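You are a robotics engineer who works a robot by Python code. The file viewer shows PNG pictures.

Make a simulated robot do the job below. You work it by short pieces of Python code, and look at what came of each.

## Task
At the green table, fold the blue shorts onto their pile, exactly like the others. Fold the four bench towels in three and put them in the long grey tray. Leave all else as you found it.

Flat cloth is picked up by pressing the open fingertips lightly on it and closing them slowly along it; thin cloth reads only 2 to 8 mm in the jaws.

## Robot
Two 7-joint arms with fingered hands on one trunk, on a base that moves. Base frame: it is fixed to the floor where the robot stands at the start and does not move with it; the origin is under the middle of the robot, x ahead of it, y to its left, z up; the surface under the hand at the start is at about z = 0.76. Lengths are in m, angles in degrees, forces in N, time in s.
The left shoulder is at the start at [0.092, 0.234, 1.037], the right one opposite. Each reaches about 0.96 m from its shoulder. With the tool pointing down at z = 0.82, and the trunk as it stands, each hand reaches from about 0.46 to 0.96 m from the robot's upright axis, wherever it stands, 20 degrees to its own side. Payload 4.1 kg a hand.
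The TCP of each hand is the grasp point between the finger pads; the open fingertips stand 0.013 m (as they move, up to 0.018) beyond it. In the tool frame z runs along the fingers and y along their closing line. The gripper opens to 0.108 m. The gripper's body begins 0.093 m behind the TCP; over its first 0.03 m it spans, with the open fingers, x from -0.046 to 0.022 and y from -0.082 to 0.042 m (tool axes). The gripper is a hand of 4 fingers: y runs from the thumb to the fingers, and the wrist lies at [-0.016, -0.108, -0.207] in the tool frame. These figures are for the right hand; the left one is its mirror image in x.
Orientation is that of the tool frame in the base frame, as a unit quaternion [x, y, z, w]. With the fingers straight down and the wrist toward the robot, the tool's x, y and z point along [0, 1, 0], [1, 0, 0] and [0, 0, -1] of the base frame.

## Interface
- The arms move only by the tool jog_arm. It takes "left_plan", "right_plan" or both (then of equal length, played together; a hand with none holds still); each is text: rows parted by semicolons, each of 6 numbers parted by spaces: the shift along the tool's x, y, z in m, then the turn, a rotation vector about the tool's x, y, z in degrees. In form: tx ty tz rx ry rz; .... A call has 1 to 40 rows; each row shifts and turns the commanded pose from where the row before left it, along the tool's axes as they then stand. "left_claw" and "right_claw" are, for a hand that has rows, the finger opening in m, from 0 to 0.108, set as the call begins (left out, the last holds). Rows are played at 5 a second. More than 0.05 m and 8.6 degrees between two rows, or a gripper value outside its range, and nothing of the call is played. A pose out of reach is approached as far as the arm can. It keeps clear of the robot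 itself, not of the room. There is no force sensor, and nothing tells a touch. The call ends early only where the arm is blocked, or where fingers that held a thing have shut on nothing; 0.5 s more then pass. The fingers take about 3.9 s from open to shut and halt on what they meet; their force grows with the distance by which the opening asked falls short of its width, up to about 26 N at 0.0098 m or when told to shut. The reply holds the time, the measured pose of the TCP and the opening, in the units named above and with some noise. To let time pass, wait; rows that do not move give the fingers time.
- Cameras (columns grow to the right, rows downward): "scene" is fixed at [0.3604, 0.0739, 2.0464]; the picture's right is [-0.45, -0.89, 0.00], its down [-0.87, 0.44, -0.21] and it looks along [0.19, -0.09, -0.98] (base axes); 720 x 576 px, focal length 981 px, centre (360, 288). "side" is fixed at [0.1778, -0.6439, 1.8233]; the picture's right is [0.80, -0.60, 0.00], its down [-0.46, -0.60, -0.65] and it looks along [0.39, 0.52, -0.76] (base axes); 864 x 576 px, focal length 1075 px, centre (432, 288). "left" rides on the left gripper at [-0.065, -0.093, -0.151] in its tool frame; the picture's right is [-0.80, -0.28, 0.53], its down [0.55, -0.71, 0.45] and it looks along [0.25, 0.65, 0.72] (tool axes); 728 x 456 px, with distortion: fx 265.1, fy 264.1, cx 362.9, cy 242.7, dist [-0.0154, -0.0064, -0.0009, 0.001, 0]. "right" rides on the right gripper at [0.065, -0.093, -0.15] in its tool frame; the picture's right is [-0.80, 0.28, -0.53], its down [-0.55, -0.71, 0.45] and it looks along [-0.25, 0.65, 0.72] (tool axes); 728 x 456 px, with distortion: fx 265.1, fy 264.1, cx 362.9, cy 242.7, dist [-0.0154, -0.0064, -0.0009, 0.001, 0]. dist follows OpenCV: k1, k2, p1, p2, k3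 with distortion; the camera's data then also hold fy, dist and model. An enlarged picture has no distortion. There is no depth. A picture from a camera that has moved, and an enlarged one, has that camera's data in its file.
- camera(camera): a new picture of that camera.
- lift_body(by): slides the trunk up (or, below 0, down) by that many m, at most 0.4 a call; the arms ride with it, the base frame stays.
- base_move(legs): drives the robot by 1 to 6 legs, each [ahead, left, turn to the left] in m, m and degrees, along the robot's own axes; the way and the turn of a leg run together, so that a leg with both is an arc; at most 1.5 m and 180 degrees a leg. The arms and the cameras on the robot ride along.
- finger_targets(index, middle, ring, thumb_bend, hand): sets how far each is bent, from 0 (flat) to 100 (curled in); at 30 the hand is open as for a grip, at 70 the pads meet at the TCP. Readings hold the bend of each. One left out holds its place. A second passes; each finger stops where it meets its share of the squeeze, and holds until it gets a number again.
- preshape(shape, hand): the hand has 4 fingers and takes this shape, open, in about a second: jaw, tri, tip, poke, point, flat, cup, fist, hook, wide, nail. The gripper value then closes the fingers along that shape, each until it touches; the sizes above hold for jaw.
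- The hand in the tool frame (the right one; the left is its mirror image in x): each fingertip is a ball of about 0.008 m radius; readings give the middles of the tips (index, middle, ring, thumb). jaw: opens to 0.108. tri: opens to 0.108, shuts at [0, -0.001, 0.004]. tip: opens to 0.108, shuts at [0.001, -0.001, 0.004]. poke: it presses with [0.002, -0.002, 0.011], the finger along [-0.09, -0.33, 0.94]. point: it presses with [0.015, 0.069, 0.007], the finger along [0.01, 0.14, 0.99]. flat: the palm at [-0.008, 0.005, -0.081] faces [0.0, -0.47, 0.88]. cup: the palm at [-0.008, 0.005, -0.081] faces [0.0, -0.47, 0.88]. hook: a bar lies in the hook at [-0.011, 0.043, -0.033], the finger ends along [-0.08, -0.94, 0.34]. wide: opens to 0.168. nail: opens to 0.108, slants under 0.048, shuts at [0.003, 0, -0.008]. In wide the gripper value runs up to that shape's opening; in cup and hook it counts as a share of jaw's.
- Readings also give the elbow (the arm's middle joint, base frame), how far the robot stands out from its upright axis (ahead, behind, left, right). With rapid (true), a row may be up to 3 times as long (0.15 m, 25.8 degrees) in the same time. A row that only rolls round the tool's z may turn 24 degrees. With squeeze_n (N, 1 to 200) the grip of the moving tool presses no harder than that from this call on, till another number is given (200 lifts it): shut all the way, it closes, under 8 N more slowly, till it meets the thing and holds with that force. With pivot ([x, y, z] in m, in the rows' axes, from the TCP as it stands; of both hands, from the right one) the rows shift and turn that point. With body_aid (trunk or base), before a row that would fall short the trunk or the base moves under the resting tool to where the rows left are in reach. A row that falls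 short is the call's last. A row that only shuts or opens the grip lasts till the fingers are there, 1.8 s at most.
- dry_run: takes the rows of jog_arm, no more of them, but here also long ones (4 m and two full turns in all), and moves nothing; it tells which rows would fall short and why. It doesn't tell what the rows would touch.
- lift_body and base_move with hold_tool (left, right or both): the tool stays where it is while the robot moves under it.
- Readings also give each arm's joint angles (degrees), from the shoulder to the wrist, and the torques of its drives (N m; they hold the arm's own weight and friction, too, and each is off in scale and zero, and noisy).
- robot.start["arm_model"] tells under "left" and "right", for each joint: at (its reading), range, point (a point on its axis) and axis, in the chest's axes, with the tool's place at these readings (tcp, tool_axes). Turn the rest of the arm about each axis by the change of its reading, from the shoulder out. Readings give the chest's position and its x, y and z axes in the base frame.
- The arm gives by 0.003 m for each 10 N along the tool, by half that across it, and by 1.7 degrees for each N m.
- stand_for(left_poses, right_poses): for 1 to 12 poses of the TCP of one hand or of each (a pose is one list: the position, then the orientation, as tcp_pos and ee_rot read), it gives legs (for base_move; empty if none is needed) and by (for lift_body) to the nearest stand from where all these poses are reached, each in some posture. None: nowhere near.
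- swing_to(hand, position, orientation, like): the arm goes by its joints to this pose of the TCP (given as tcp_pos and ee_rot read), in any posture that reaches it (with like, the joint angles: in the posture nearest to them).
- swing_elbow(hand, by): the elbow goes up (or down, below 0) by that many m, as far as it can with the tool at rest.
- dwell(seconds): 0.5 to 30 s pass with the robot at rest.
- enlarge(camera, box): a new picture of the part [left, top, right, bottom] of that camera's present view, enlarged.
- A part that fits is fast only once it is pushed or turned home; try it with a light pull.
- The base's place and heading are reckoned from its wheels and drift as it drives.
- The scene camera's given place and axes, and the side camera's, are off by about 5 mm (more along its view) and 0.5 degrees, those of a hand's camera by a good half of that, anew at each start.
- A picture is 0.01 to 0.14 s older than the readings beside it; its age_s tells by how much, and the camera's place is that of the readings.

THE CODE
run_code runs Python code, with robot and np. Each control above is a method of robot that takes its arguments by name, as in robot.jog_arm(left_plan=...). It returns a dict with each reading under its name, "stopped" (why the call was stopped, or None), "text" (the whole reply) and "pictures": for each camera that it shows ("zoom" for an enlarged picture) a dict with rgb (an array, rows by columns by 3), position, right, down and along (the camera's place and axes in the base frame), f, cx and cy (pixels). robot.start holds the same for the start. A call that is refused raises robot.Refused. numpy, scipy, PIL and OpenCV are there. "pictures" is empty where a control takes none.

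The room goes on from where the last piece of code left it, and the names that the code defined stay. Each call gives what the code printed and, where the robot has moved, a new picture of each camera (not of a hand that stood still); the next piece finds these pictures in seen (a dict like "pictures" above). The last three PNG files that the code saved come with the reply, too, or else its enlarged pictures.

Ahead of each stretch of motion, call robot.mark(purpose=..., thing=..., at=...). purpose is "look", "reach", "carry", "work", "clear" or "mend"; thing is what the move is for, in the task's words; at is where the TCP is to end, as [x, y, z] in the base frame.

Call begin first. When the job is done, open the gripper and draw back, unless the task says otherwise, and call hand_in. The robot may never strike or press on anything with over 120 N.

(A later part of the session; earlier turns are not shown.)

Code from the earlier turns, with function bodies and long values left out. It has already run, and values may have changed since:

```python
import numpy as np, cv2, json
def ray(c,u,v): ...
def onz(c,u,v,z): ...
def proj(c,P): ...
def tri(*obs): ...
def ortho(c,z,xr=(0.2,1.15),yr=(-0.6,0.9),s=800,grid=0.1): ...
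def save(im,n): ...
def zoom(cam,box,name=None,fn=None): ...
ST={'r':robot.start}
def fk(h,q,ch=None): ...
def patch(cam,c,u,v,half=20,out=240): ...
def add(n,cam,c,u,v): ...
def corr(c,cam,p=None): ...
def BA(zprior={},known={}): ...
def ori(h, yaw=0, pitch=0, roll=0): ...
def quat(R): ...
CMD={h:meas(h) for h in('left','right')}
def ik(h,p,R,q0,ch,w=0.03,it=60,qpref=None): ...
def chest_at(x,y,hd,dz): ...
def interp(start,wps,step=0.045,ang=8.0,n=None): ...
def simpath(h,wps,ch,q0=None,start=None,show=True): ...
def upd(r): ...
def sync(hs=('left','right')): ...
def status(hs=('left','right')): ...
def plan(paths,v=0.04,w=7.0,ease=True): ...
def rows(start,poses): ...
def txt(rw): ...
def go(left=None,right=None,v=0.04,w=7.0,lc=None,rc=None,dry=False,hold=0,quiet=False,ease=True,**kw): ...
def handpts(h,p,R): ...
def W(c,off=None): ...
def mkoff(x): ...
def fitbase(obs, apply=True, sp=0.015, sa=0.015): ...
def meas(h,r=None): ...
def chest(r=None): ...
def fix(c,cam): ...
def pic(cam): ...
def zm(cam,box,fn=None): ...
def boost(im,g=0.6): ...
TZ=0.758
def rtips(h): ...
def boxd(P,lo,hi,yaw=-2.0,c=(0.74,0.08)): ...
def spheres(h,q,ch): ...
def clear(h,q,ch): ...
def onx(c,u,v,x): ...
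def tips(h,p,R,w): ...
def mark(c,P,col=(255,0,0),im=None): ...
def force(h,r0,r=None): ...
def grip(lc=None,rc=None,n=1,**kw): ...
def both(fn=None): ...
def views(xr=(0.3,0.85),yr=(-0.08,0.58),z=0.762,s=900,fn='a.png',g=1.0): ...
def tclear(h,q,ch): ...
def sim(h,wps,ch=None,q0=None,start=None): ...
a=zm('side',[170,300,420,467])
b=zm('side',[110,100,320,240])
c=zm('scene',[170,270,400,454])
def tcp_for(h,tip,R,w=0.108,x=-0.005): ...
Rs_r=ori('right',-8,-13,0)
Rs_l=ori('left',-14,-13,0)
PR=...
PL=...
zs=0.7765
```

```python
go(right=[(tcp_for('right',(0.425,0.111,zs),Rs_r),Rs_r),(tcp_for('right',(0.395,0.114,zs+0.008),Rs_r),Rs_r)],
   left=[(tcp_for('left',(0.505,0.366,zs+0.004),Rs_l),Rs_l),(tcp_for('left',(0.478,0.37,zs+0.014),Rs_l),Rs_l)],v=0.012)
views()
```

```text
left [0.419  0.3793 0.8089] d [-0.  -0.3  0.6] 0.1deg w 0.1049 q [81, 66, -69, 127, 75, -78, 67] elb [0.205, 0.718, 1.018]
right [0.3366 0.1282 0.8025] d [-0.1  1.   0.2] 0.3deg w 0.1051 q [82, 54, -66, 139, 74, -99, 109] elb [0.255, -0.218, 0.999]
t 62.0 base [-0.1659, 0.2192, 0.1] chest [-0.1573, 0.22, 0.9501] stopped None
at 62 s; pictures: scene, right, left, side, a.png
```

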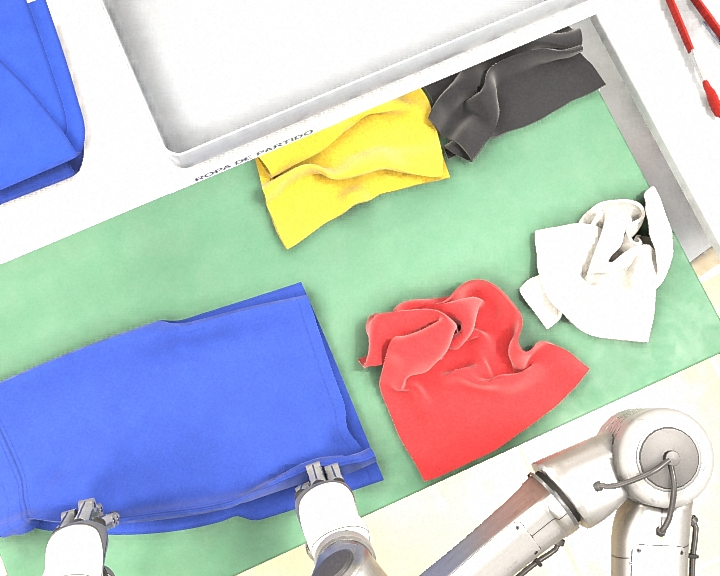

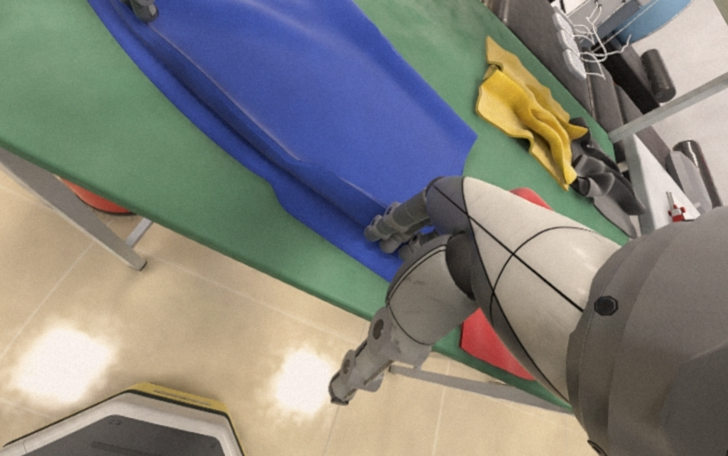

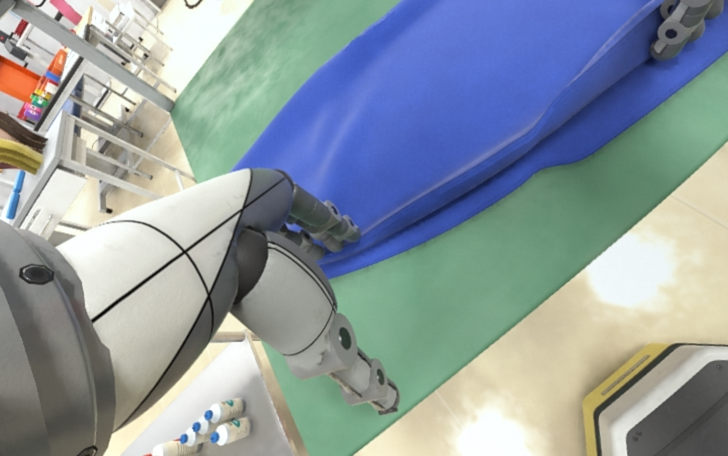

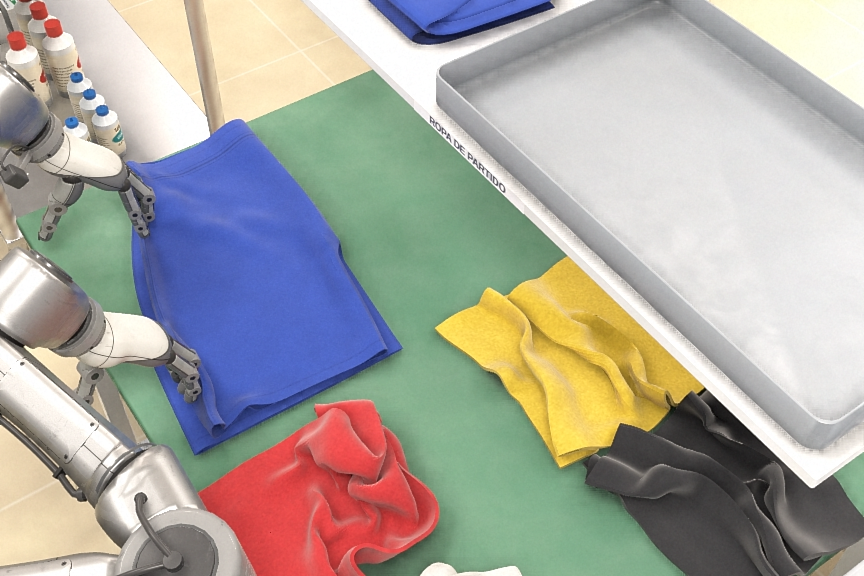

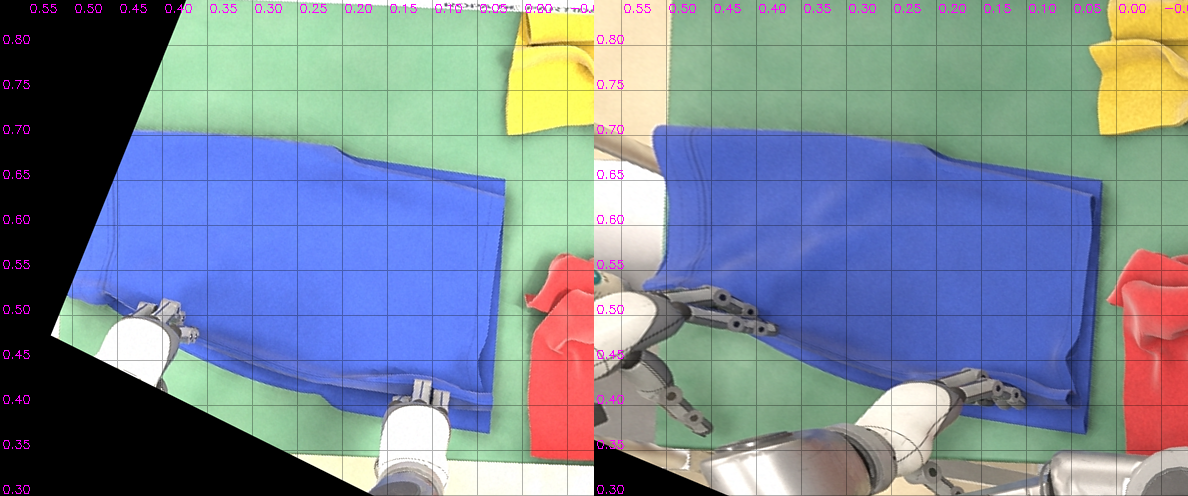

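```python
a=zm('side',[130,330,330,463]);save(boost(a['rgb'],0.7),'a.png')
b=zm('right',[180,80,440,290]);save(boost(b['rgb'],0.7),'b.png')
c=zm('scene',[210,400,400,552]);save(c['rgb'],'c.png')
```

```text
at 62 s; pictures: a.png, b.png, c.png
```

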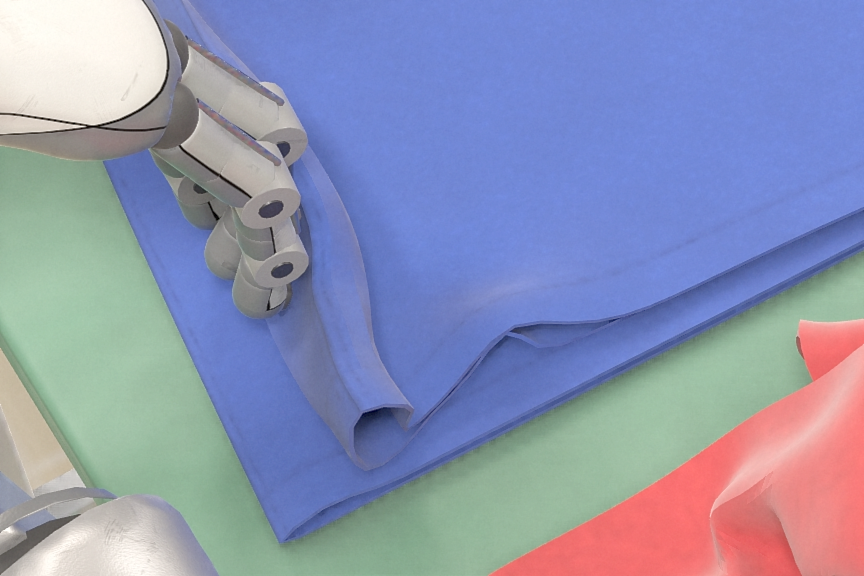

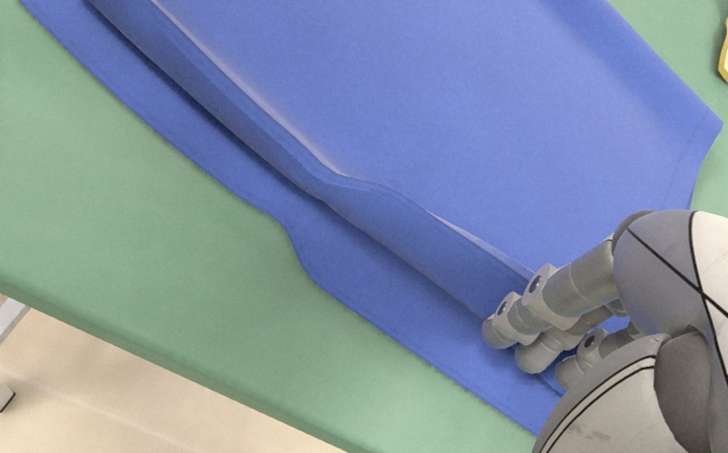

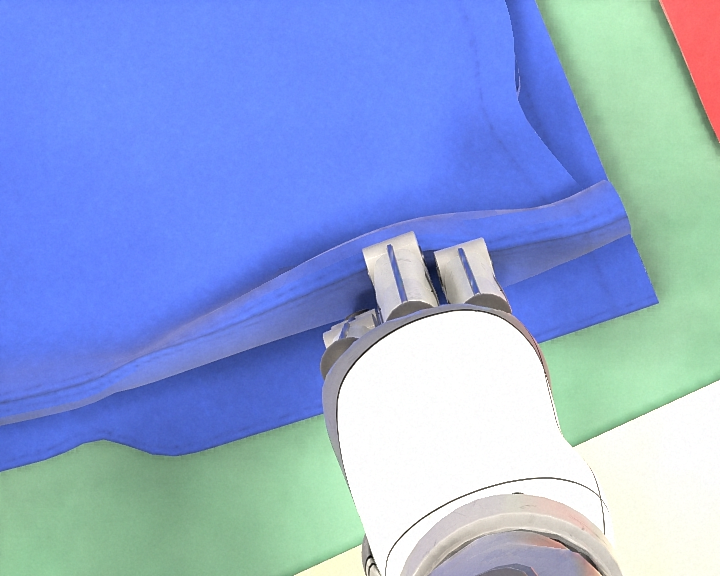

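```python
robot.mark(purpose='clear',thing='blue shorts',at=[0.33,0.13,0.85])
go(right=[(CMD['right'][0]+[-0.018,0,0.01],None),(CMD['right'][0]+[-0.018,0,0.05],None)],left=[(CMD['left'][0]+[0,0,0.02],None),(CMD['left'][0]+[0,0.01,0.06],None)],v=0.02)
views()
a=zm('side',[130,330,330,463]);save(boost(a['rgb'],0.7),'b.png')
```

```text
left [0.4184 0.3898 0.8685] d [-0.7  0.2  0.2] 0.1deg w 0.1049 q [86, 68, -65, 125, 84, -82, 64] elb [0.195, 0.721, 1.048]
right [0.3188 0.1286 0.8529] d [0.1 1.4 0.6] 0.2deg w 0.1051 q [88, 55, -61, 140, 83, -101, 110] elb [0.25, -0.216, 1.035]
t 63.4 base [-0.1659, 0.2192, 0.1] chest [-0.1571, 0.22, 0.95] stopped None
at 63 s; pictures: scene, right, left, side, a.png, b.png
```

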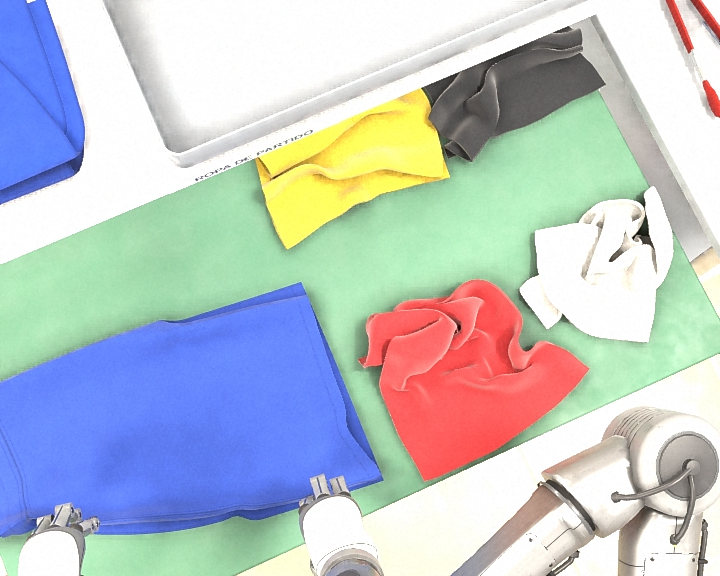

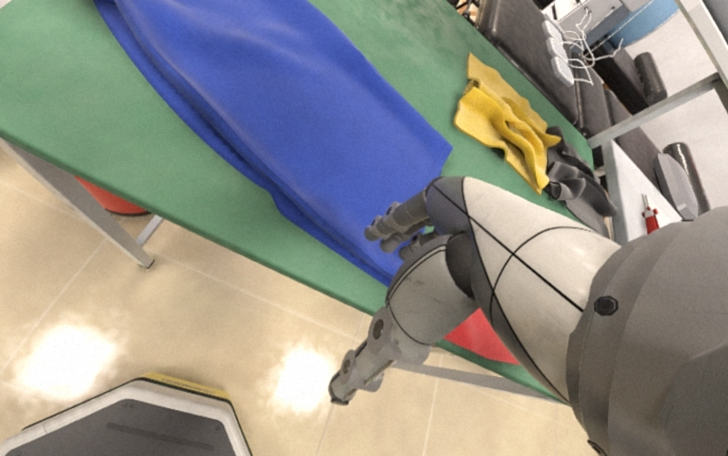

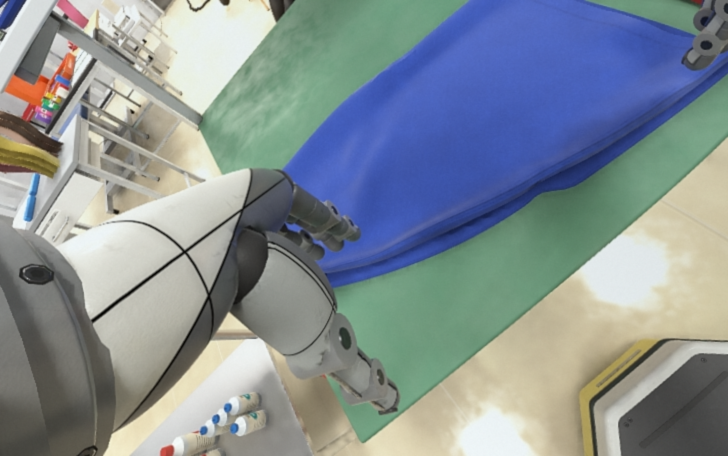

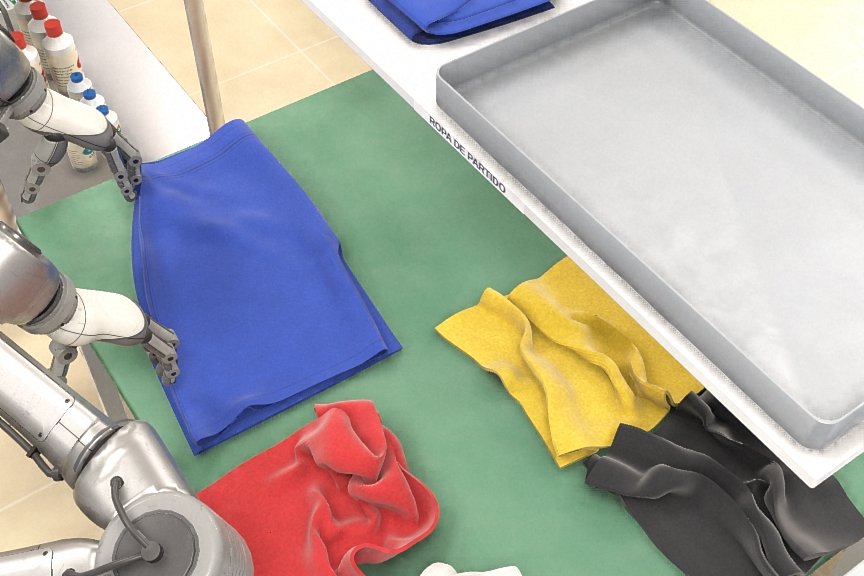

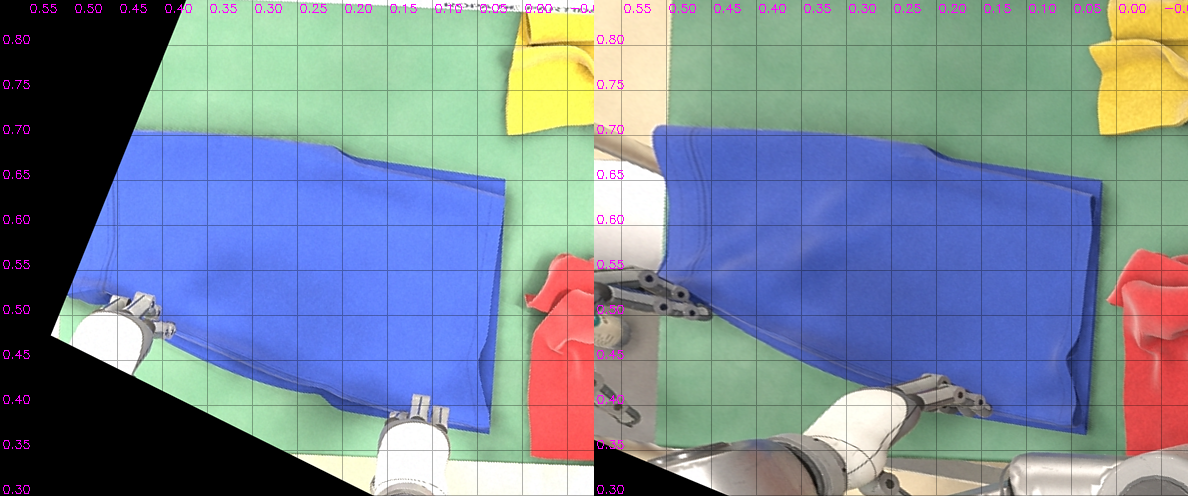

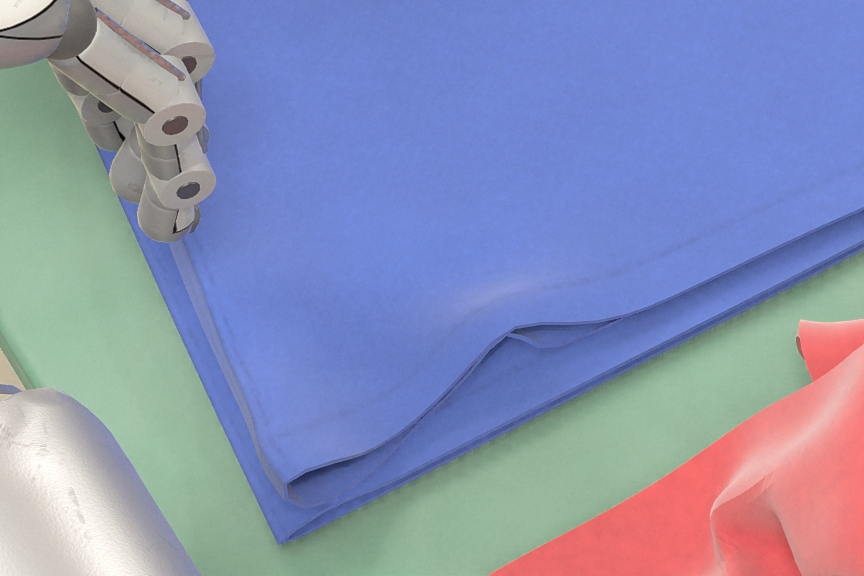

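```python
robot.mark(purpose='reach',thing='blue shorts, waistband',at=[0.612,0.515,0.772])
r=upd(robot.base_move(legs=[[0.195,0.03,0]])); sync(); status()
rk=pic('right'); lk=pic('left')
zr=zm('right',[100,150,420,350],'a.png'); zl=zm('left',[380,60,728,340],'b.png')
KN={'hemin':[0.6525,0.0189,0.757],'yL':[0.6987,0.0113,0.7687],'yR':[0.6937,-0.2286,0.7612],'redL':[0.3441,-0.0094,0.7594],'redR':[0.3768,-0.2723,0.7576]}
for k,p in KN.items(): print(k,proj(zr,np.array(p)).round(1),proj(zl,np.array(p)).round(1))
```

```text
left [0.6176 0.4175 0.8678] d [0. 0. 0.] 0.0deg w 0.1049 q [86, 68, -65, 125, 84, -82, 64] elb [0.395, 0.75, 1.048]
right [0.5165 0.1565 0.8523] d [0. 0. 0.] 0.0deg w 0.1051 q [88, 55, -61, 140, 83, -101, 110] elb [0.446, -0.187, 1.035]
t 65.5 base [0.0362, 0.2552, -0.5] chest [0.041, 0.2514, 0.95] stopped None
hemin [768.8 218.7] [536.7 -96.8]
yL [800.  158.5] [ 470.8 -134.8]
yR [1013.5  302.7] [ 806.4 -473.8]
redL [717.2 874. ] [2546.7  -61.2]
redR [1071.7  826.3] [ 4111.8 -1452.2]
at 66 s; pictures: scene, right, left, side, a.png, b.png
```

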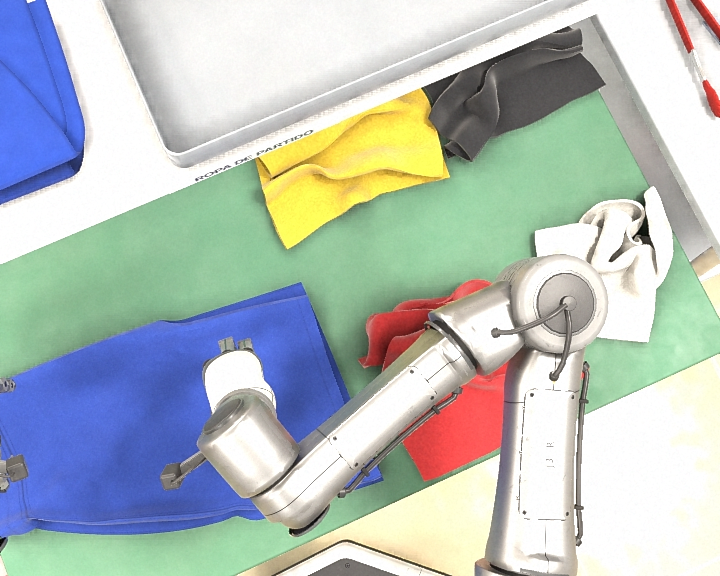

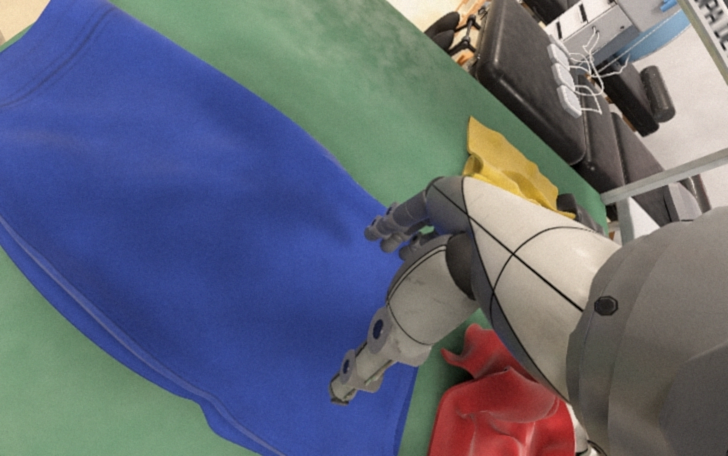

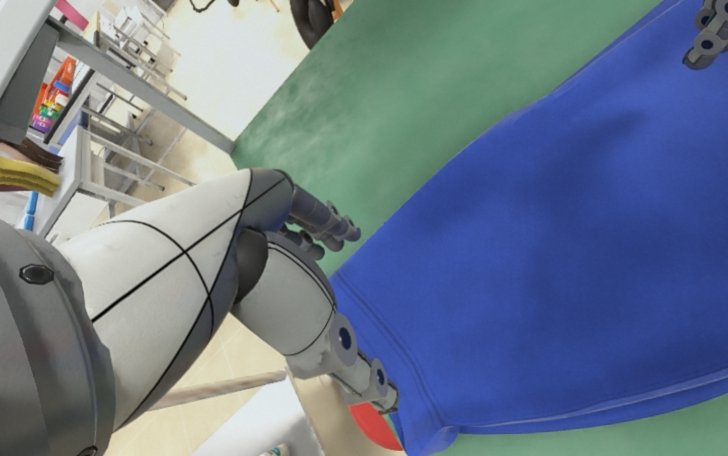

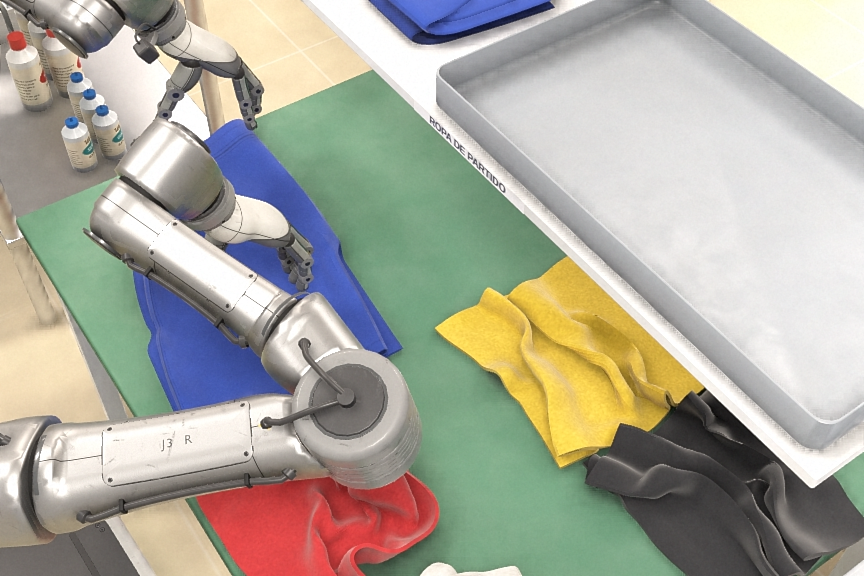

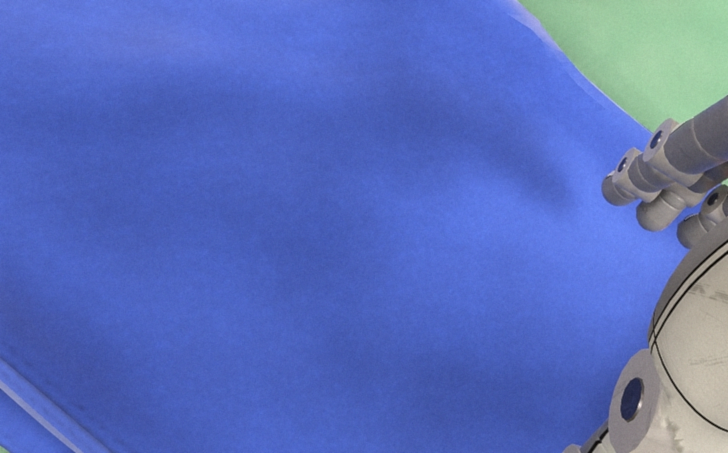

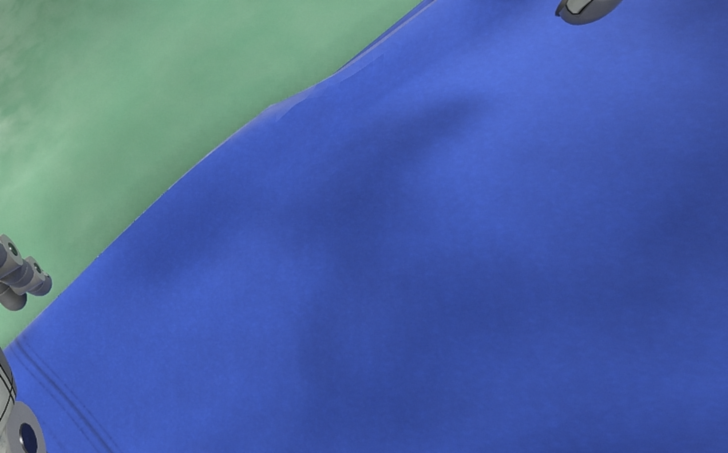

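```python
RC=ori('left',-92,78,0); RP=ori('right',5,0,0)
thumb=np.array([0.612,0.519,0.7465]); wC=0.036
pC=thumb-RC@np.array([0.002,-(wC/2+0.008),0.003]); print(pC)
PL=[((0.615,0.50,0.865),ori('left',-45,15,0)),((0.612,0.56,0.83),ori('left',-75,48,0)),(pC+[0,0.035,0.005],RC)]
PR=[((0.54,0.24,0.84),ori('right',-3,-8,0)),((0.57,0.32,0.82),ori('right',2,-3,0)),((0.592,0.385,0.80),RP)]
sim('left',PL);sim('right',PR)
go(left=PL[:2],right=PR[:2],lc=wC,w=8)
```

```text
[0.60991497 0.51660004 0.77255557]
l [0.615 0.5   0.865] e0.000 [ 65  93 -56 131  87 -36  18] elb [0.25 0.84 1.03] wr [0.51 0.62 1.04] shelf (0.085, 18) table (0.21, 18)
l [0.612 0.56  0.83 ] e0.000 [ 26  77 -15  98 158 -58 -73] elb [0.24 0.85 0.89] wr [0.57 0.78 0.89] shelf (0.113, 14) table (0.196, 20)
l [0.61  0.552 0.778] e0.000 [ 26  46   0  71 160 -92 -77] elb [0.3  0.75 0.73] wr [0.63 0.78 0.71] shelf (0.157, 14) table (0.164, 17)
r [0.54 0.24 0.84] e0.000 [  90   42  -68  133   73 -100  110] elb [ 0.48 -0.11  1.03] wr [0.46 0.23 1.06] shelf (0.169, 17) table (0.185, 18)
r [0.57 0.32 0.82] e0.000 [ 91  31 -73 123  62 -98 106] elb [ 0.5  -0.04  1.01] wr [0.47 0.3  1.03] shelf (0.155, 4) table (0.17, 18)
r [0.592 0.385 0.8  ] e0.000 [ 92  22 -76 113  56 -95 103] elb [0.51 0.02 0.99] wr [0.49 0.36 1.01] shelf (0.153, 4) table (0.146, 2)
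left [0.6113 0.5606 0.8301] d [-0.7  0.6  0.1] 0.2deg w 0.0365 q [25, 78, -14, 98, 158, -58, -74] elb [0.229, 0.852, 0.895]
right [0.5695 0.3201 0.8201] d [-0.5  0.1  0.1] 0.2deg w 0.1051 q [94, 32, -75, 124, 64, -96, 108] elb [0.503, -0.038, 1.027]
t 68.9 base [0.0361, 0.2552, -0.5] chest [0.0401, 0.2529, 0.9501] stopped None
at 69 s; pictures: scene, right, left, side
```

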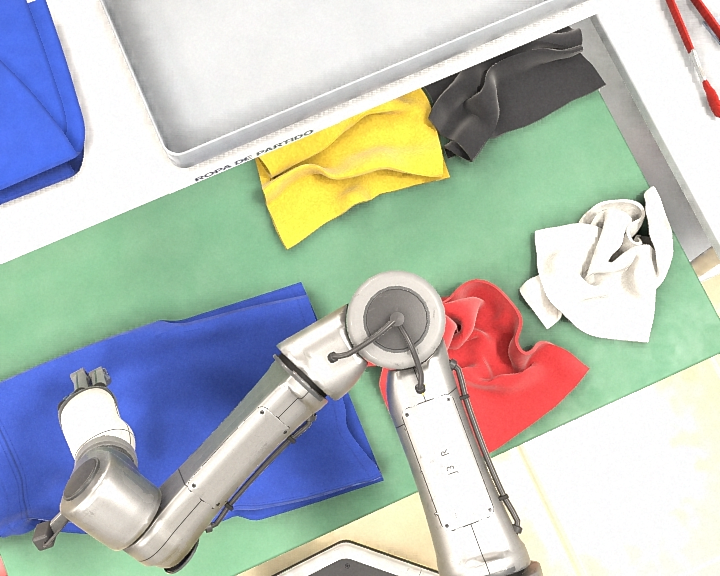

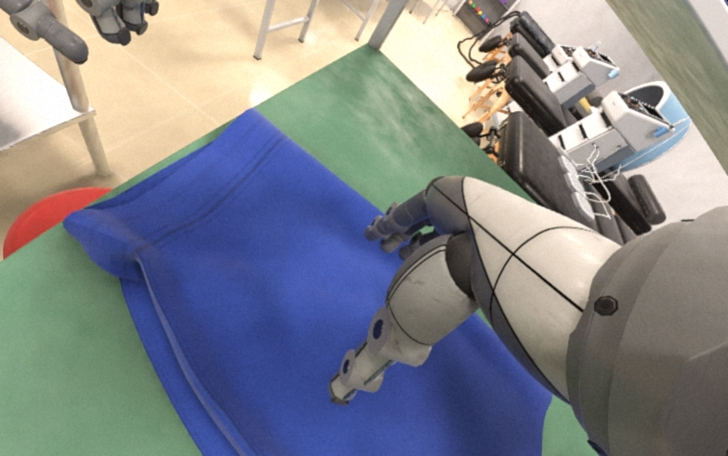

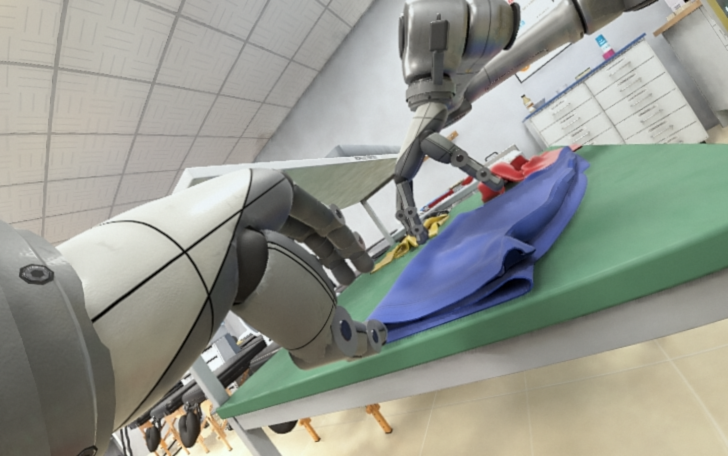

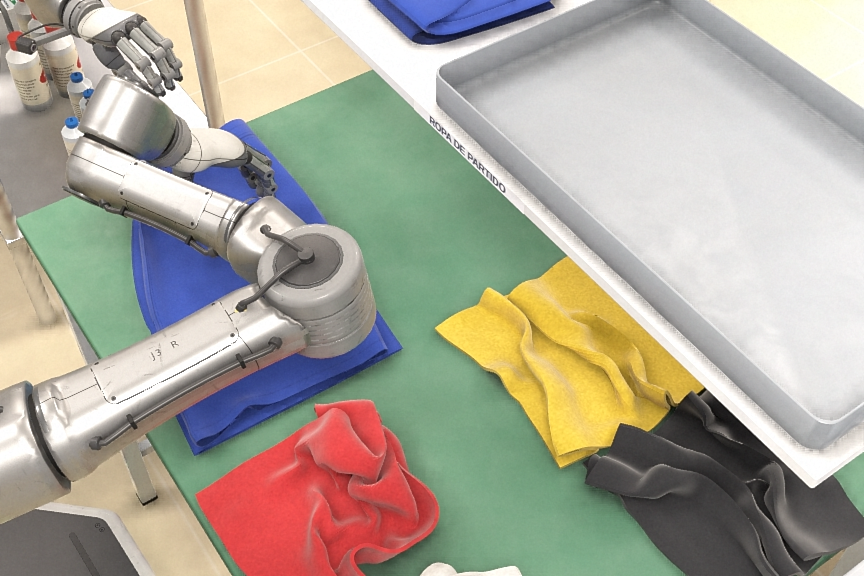

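```python
zl=zm('left',[350,200,600,370]); save(boost(zl['rgb'],0.65),'a.png'); zr=zm('right',[0,60,330,300]); save(boost(zr['rgb'],0.65),'b.png')
lk=pic('left'); rk=pic('right')
print('edge from right cam',[onz(rk,u,v,TZ).round(4) for u,v in((3,259),(120,187),(300,81))])
print('edge from left cam',[onz(lk,u,v,TZ).round(4) for u,v in((700,252),(500,313),(300,377))])
```

```text
edge from right cam [array([0.491, 0.512, 0.758]), array([0.5673, 0.507 , 0.758 ]), array([0.8267, 0.4959, 0.758 ])]
edge from left cam [array([0.4462, 0.5271, 0.758 ]), array([0.5534, 0.5088, 0.758 ]), array([0.8325, 0.4811, 0.758 ])]
at 69 s; pictures: a.png, b.png
```

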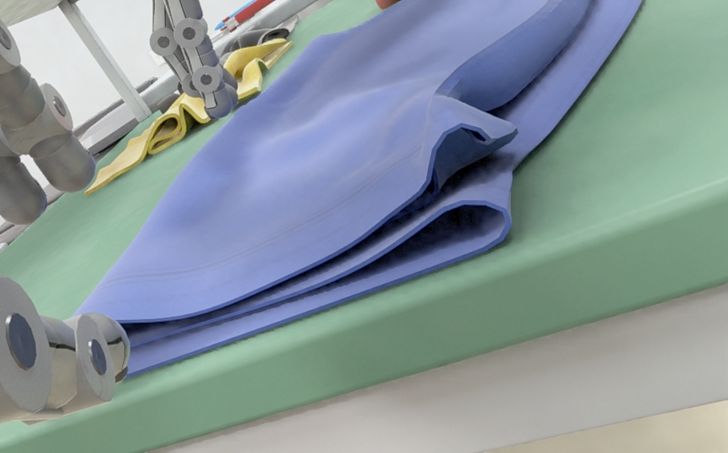

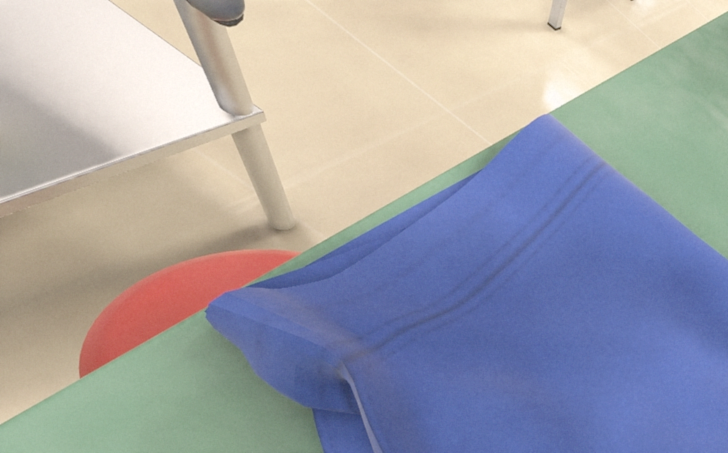

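```python
go(left=[(pC+[0,0.03,0.012],ori('left',-88,72,0)),(pC,RC)],right=[((0.592,0.38,0.80),RP),((0.595,0.385,0.783),RP)],v=[0.03,0.012],w=7)
print(rtips('left').round(4),rtips('right').round(4)); r0=ST['r']
zl=zm('left',[280,220,560,400]); save(boost(zl['rgb'],0.65),'a.png'); zr=zm('right',[60,100,330,300]); save(boost(zr['rgb'],0.65),'b.png')
```

```text
left [0.6088 0.5168 0.7726] d [-1.1  0.2  0. ] 0.2deg w 0.0365 q [24, 38, 8, 78, 150, -90, -71] elb [0.288, 0.717, 0.695]
right [0.595  0.3851 0.7831] d [-0.   0.1  0.1] 0.3deg w 0.1051 q [94, 22, -80, 113, 56, -91, 106] elb [0.51, 0.021, 1.002]
t 70.9 base [0.0361, 0.2552, -0.5] chest [0.0404, 0.2528, 0.9499] stopped None
[[0.5998 0.508  0.7974]
 [0.6185 0.5063 0.7973]
 [0.6367 0.5088 0.7996]
 [0.61   0.519  0.7468]] [[0.6564 0.3994 0.7788]
 [0.6557 0.3815 0.7786]
 [0.6595 0.3627 0.782 ]
 [0.5349 0.3726 0.7808]]
at 71 s; pictures: scene, right, left, side, a.png, b.png
```

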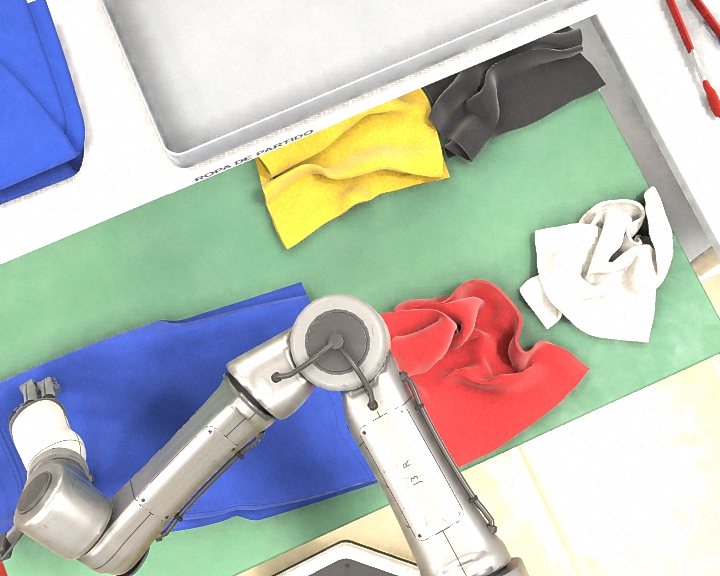

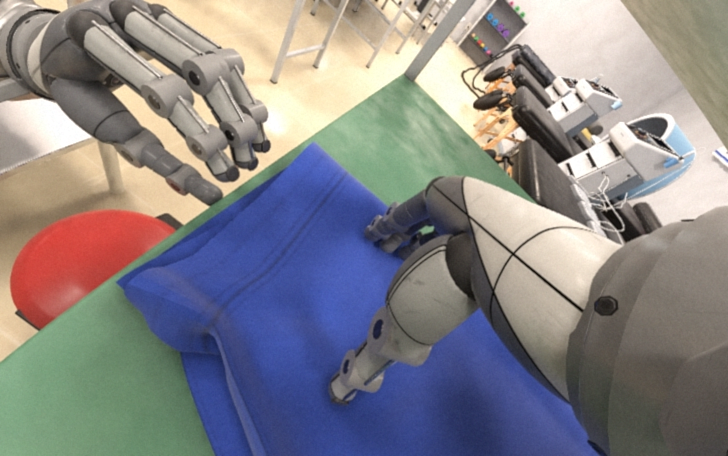

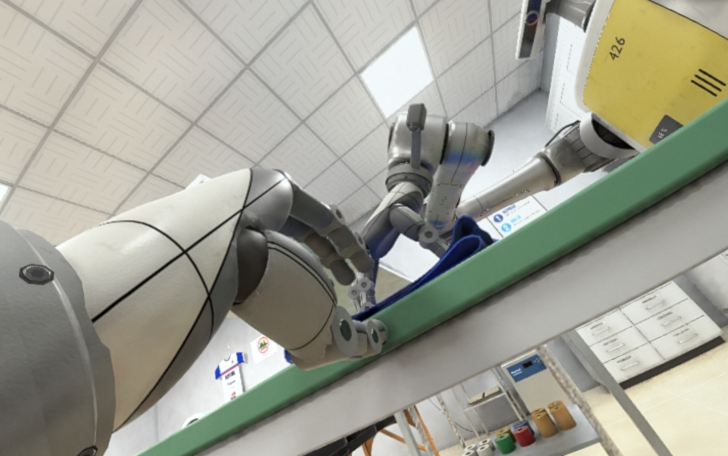

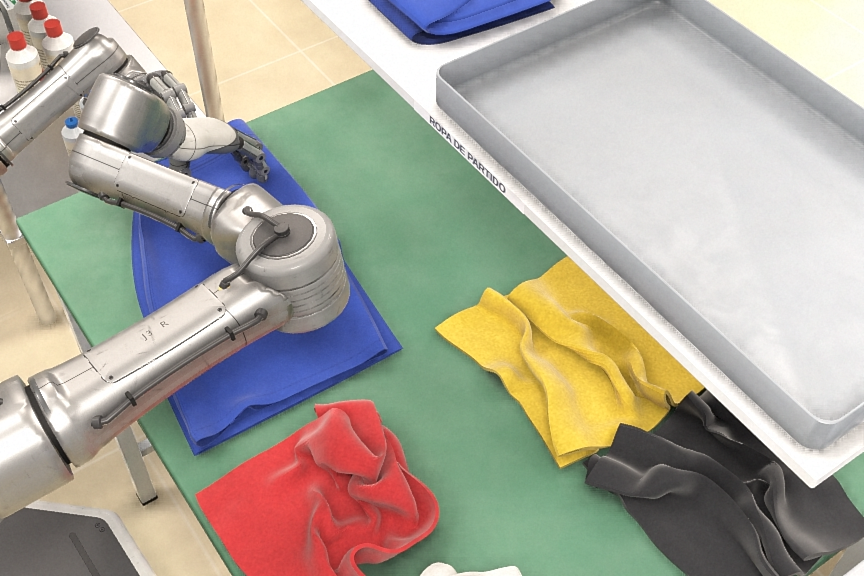

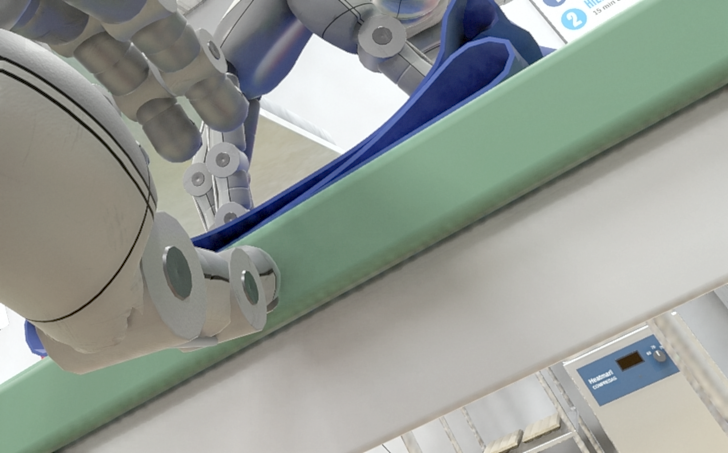

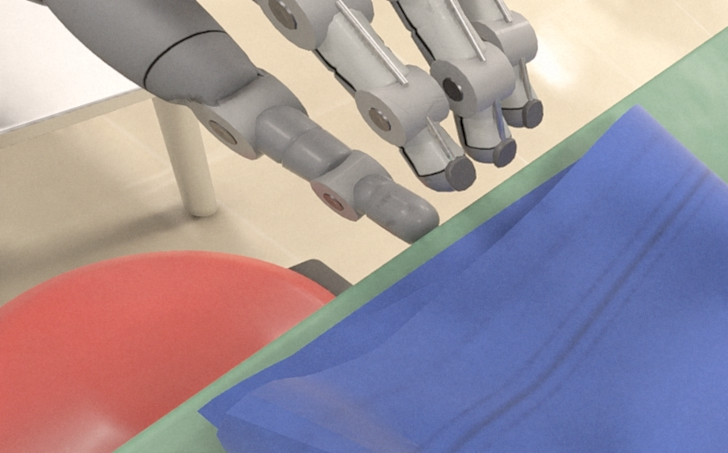

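```python
robot.mark(purpose='work',thing='blue shorts, slide the waistband to the left hand',at=[0.597,0.433,0.775])
RP2=ori('right',5,1.2,0)
go(right=[((0.595,0.385,0.7735),RP2)],v=0.008); print(force('right',r0).round(1),rtips('right')[:,2].round(4))
go(right=[((0.597,0.433,0.7735),RP2)],v=0.01)
zl=zm('left',[280,220,560,400]); save(boost(zl['rgb'],0.65),'a.png')
views(fn='b.png')
```

```text
right [0.5954 0.3847 0.7753] d [ 0.4 -0.3  1.8] 0.2deg w 0.1051 q [93, 22, -81, 114, 54, -91, 107] elb [0.51, 0.021, 0.997]
t 71.7 base [0.0361, 0.2552, -0.5] chest [0.0401, 0.2526, 0.95] stopped None
[ 0.4 -0.7  3.8] [0.7726 0.7722 0.7758 0.7716]
right [0.5965 0.4317 0.7749] d [-0.5 -1.3  1.4] 0.3deg w 0.1074 q [95, 15, -81, 106, 54, -91, 106] elb [0.507, 0.068, 0.994]
t 73.3 base [0.0361, 0.2552, -0.5] chest [0.04, 0.2527, 0.9499] stopped None
at 73 s; pictures: scene, right, side, a.png, b.png
```

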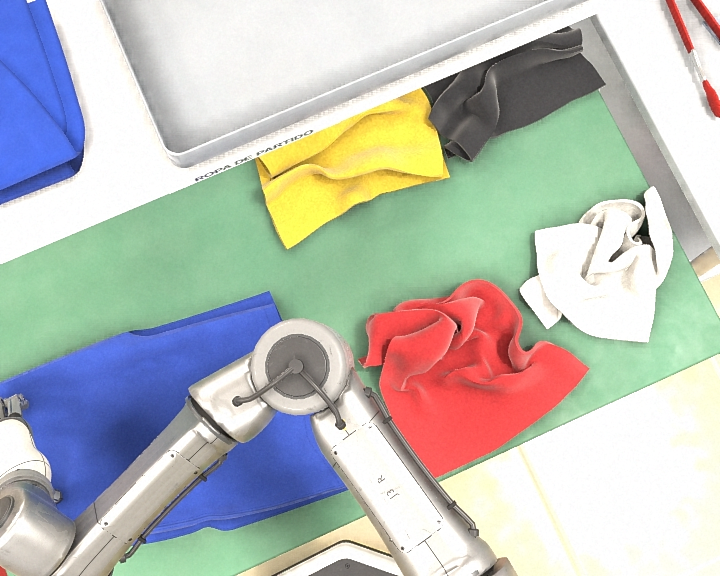

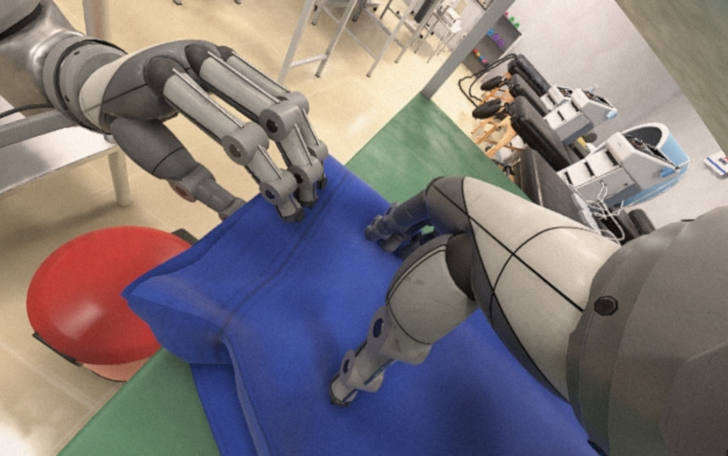

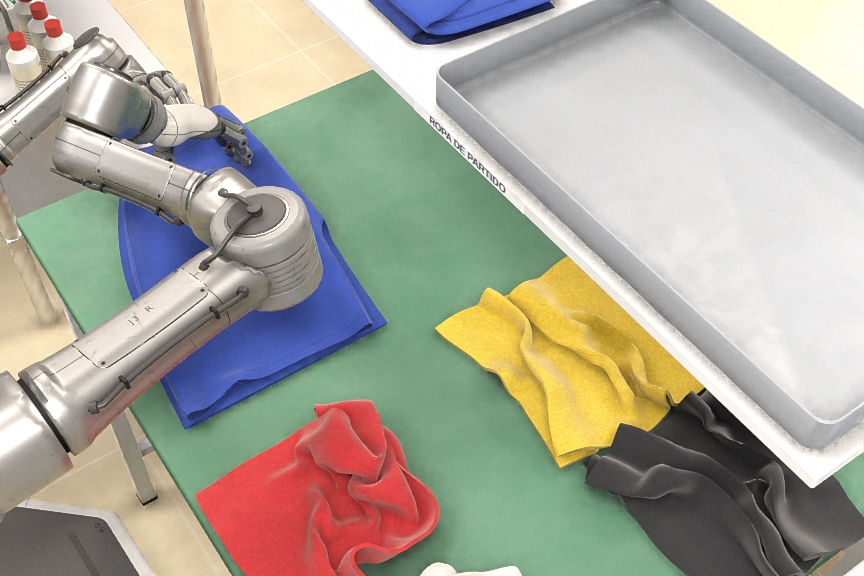

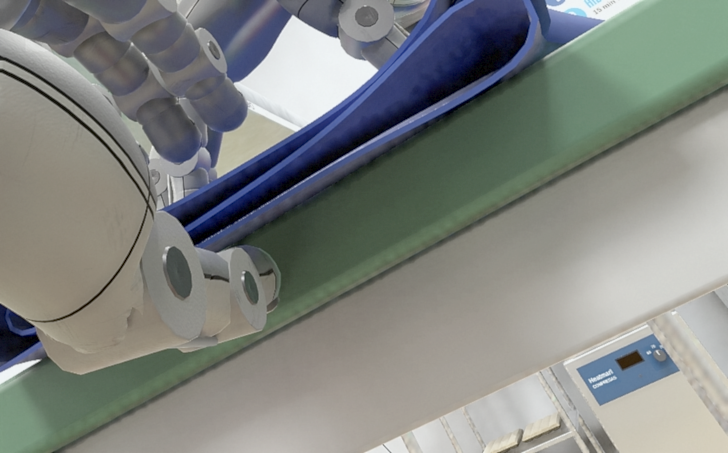

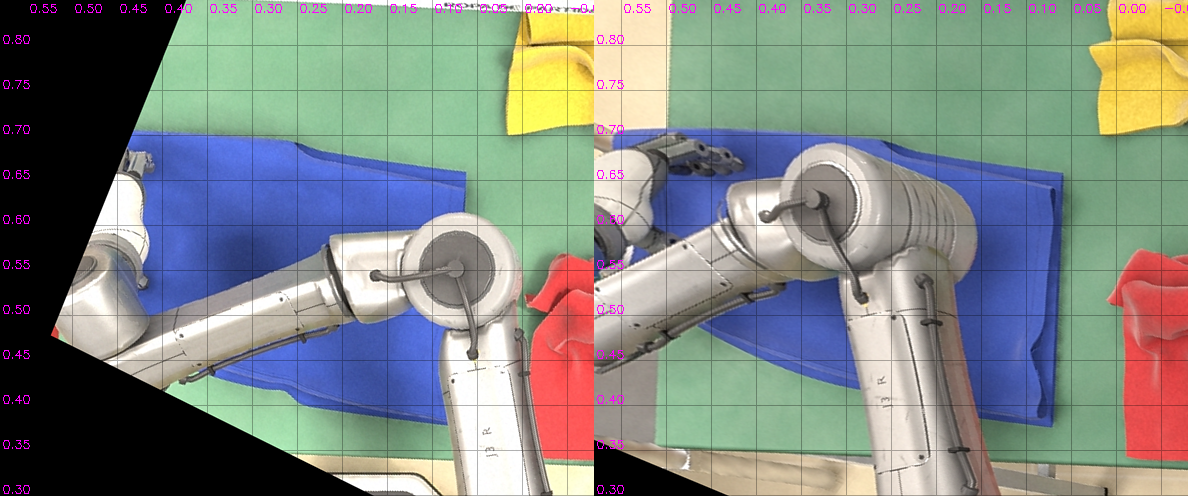

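```python
grip(lc=0,n=1)
print(ST['r']['left_fingertips'])
zl=zm('left',[280,220,560,400]); save(boost(zl['rgb'],0.65),'a.png'); zr=zm('right',[100,100,400,330]); save(boost(zr['rgb'],0.65),'b.png')
```

```text
left w 0.0 [70.0, 71.0, 71.0, 69.0] d [-1.   2.   0.4] [0.7742 0.7581] None 75.6
[[-0.0092, 0.0022, 0.0046], [0.0125, 0.0024, 0.0048], [0.0282, 0.0002, 0.001], [0.0001, -0.0144, 0.0037]]
at 76 s; pictures: scene, left, side, a.png, b.png
```

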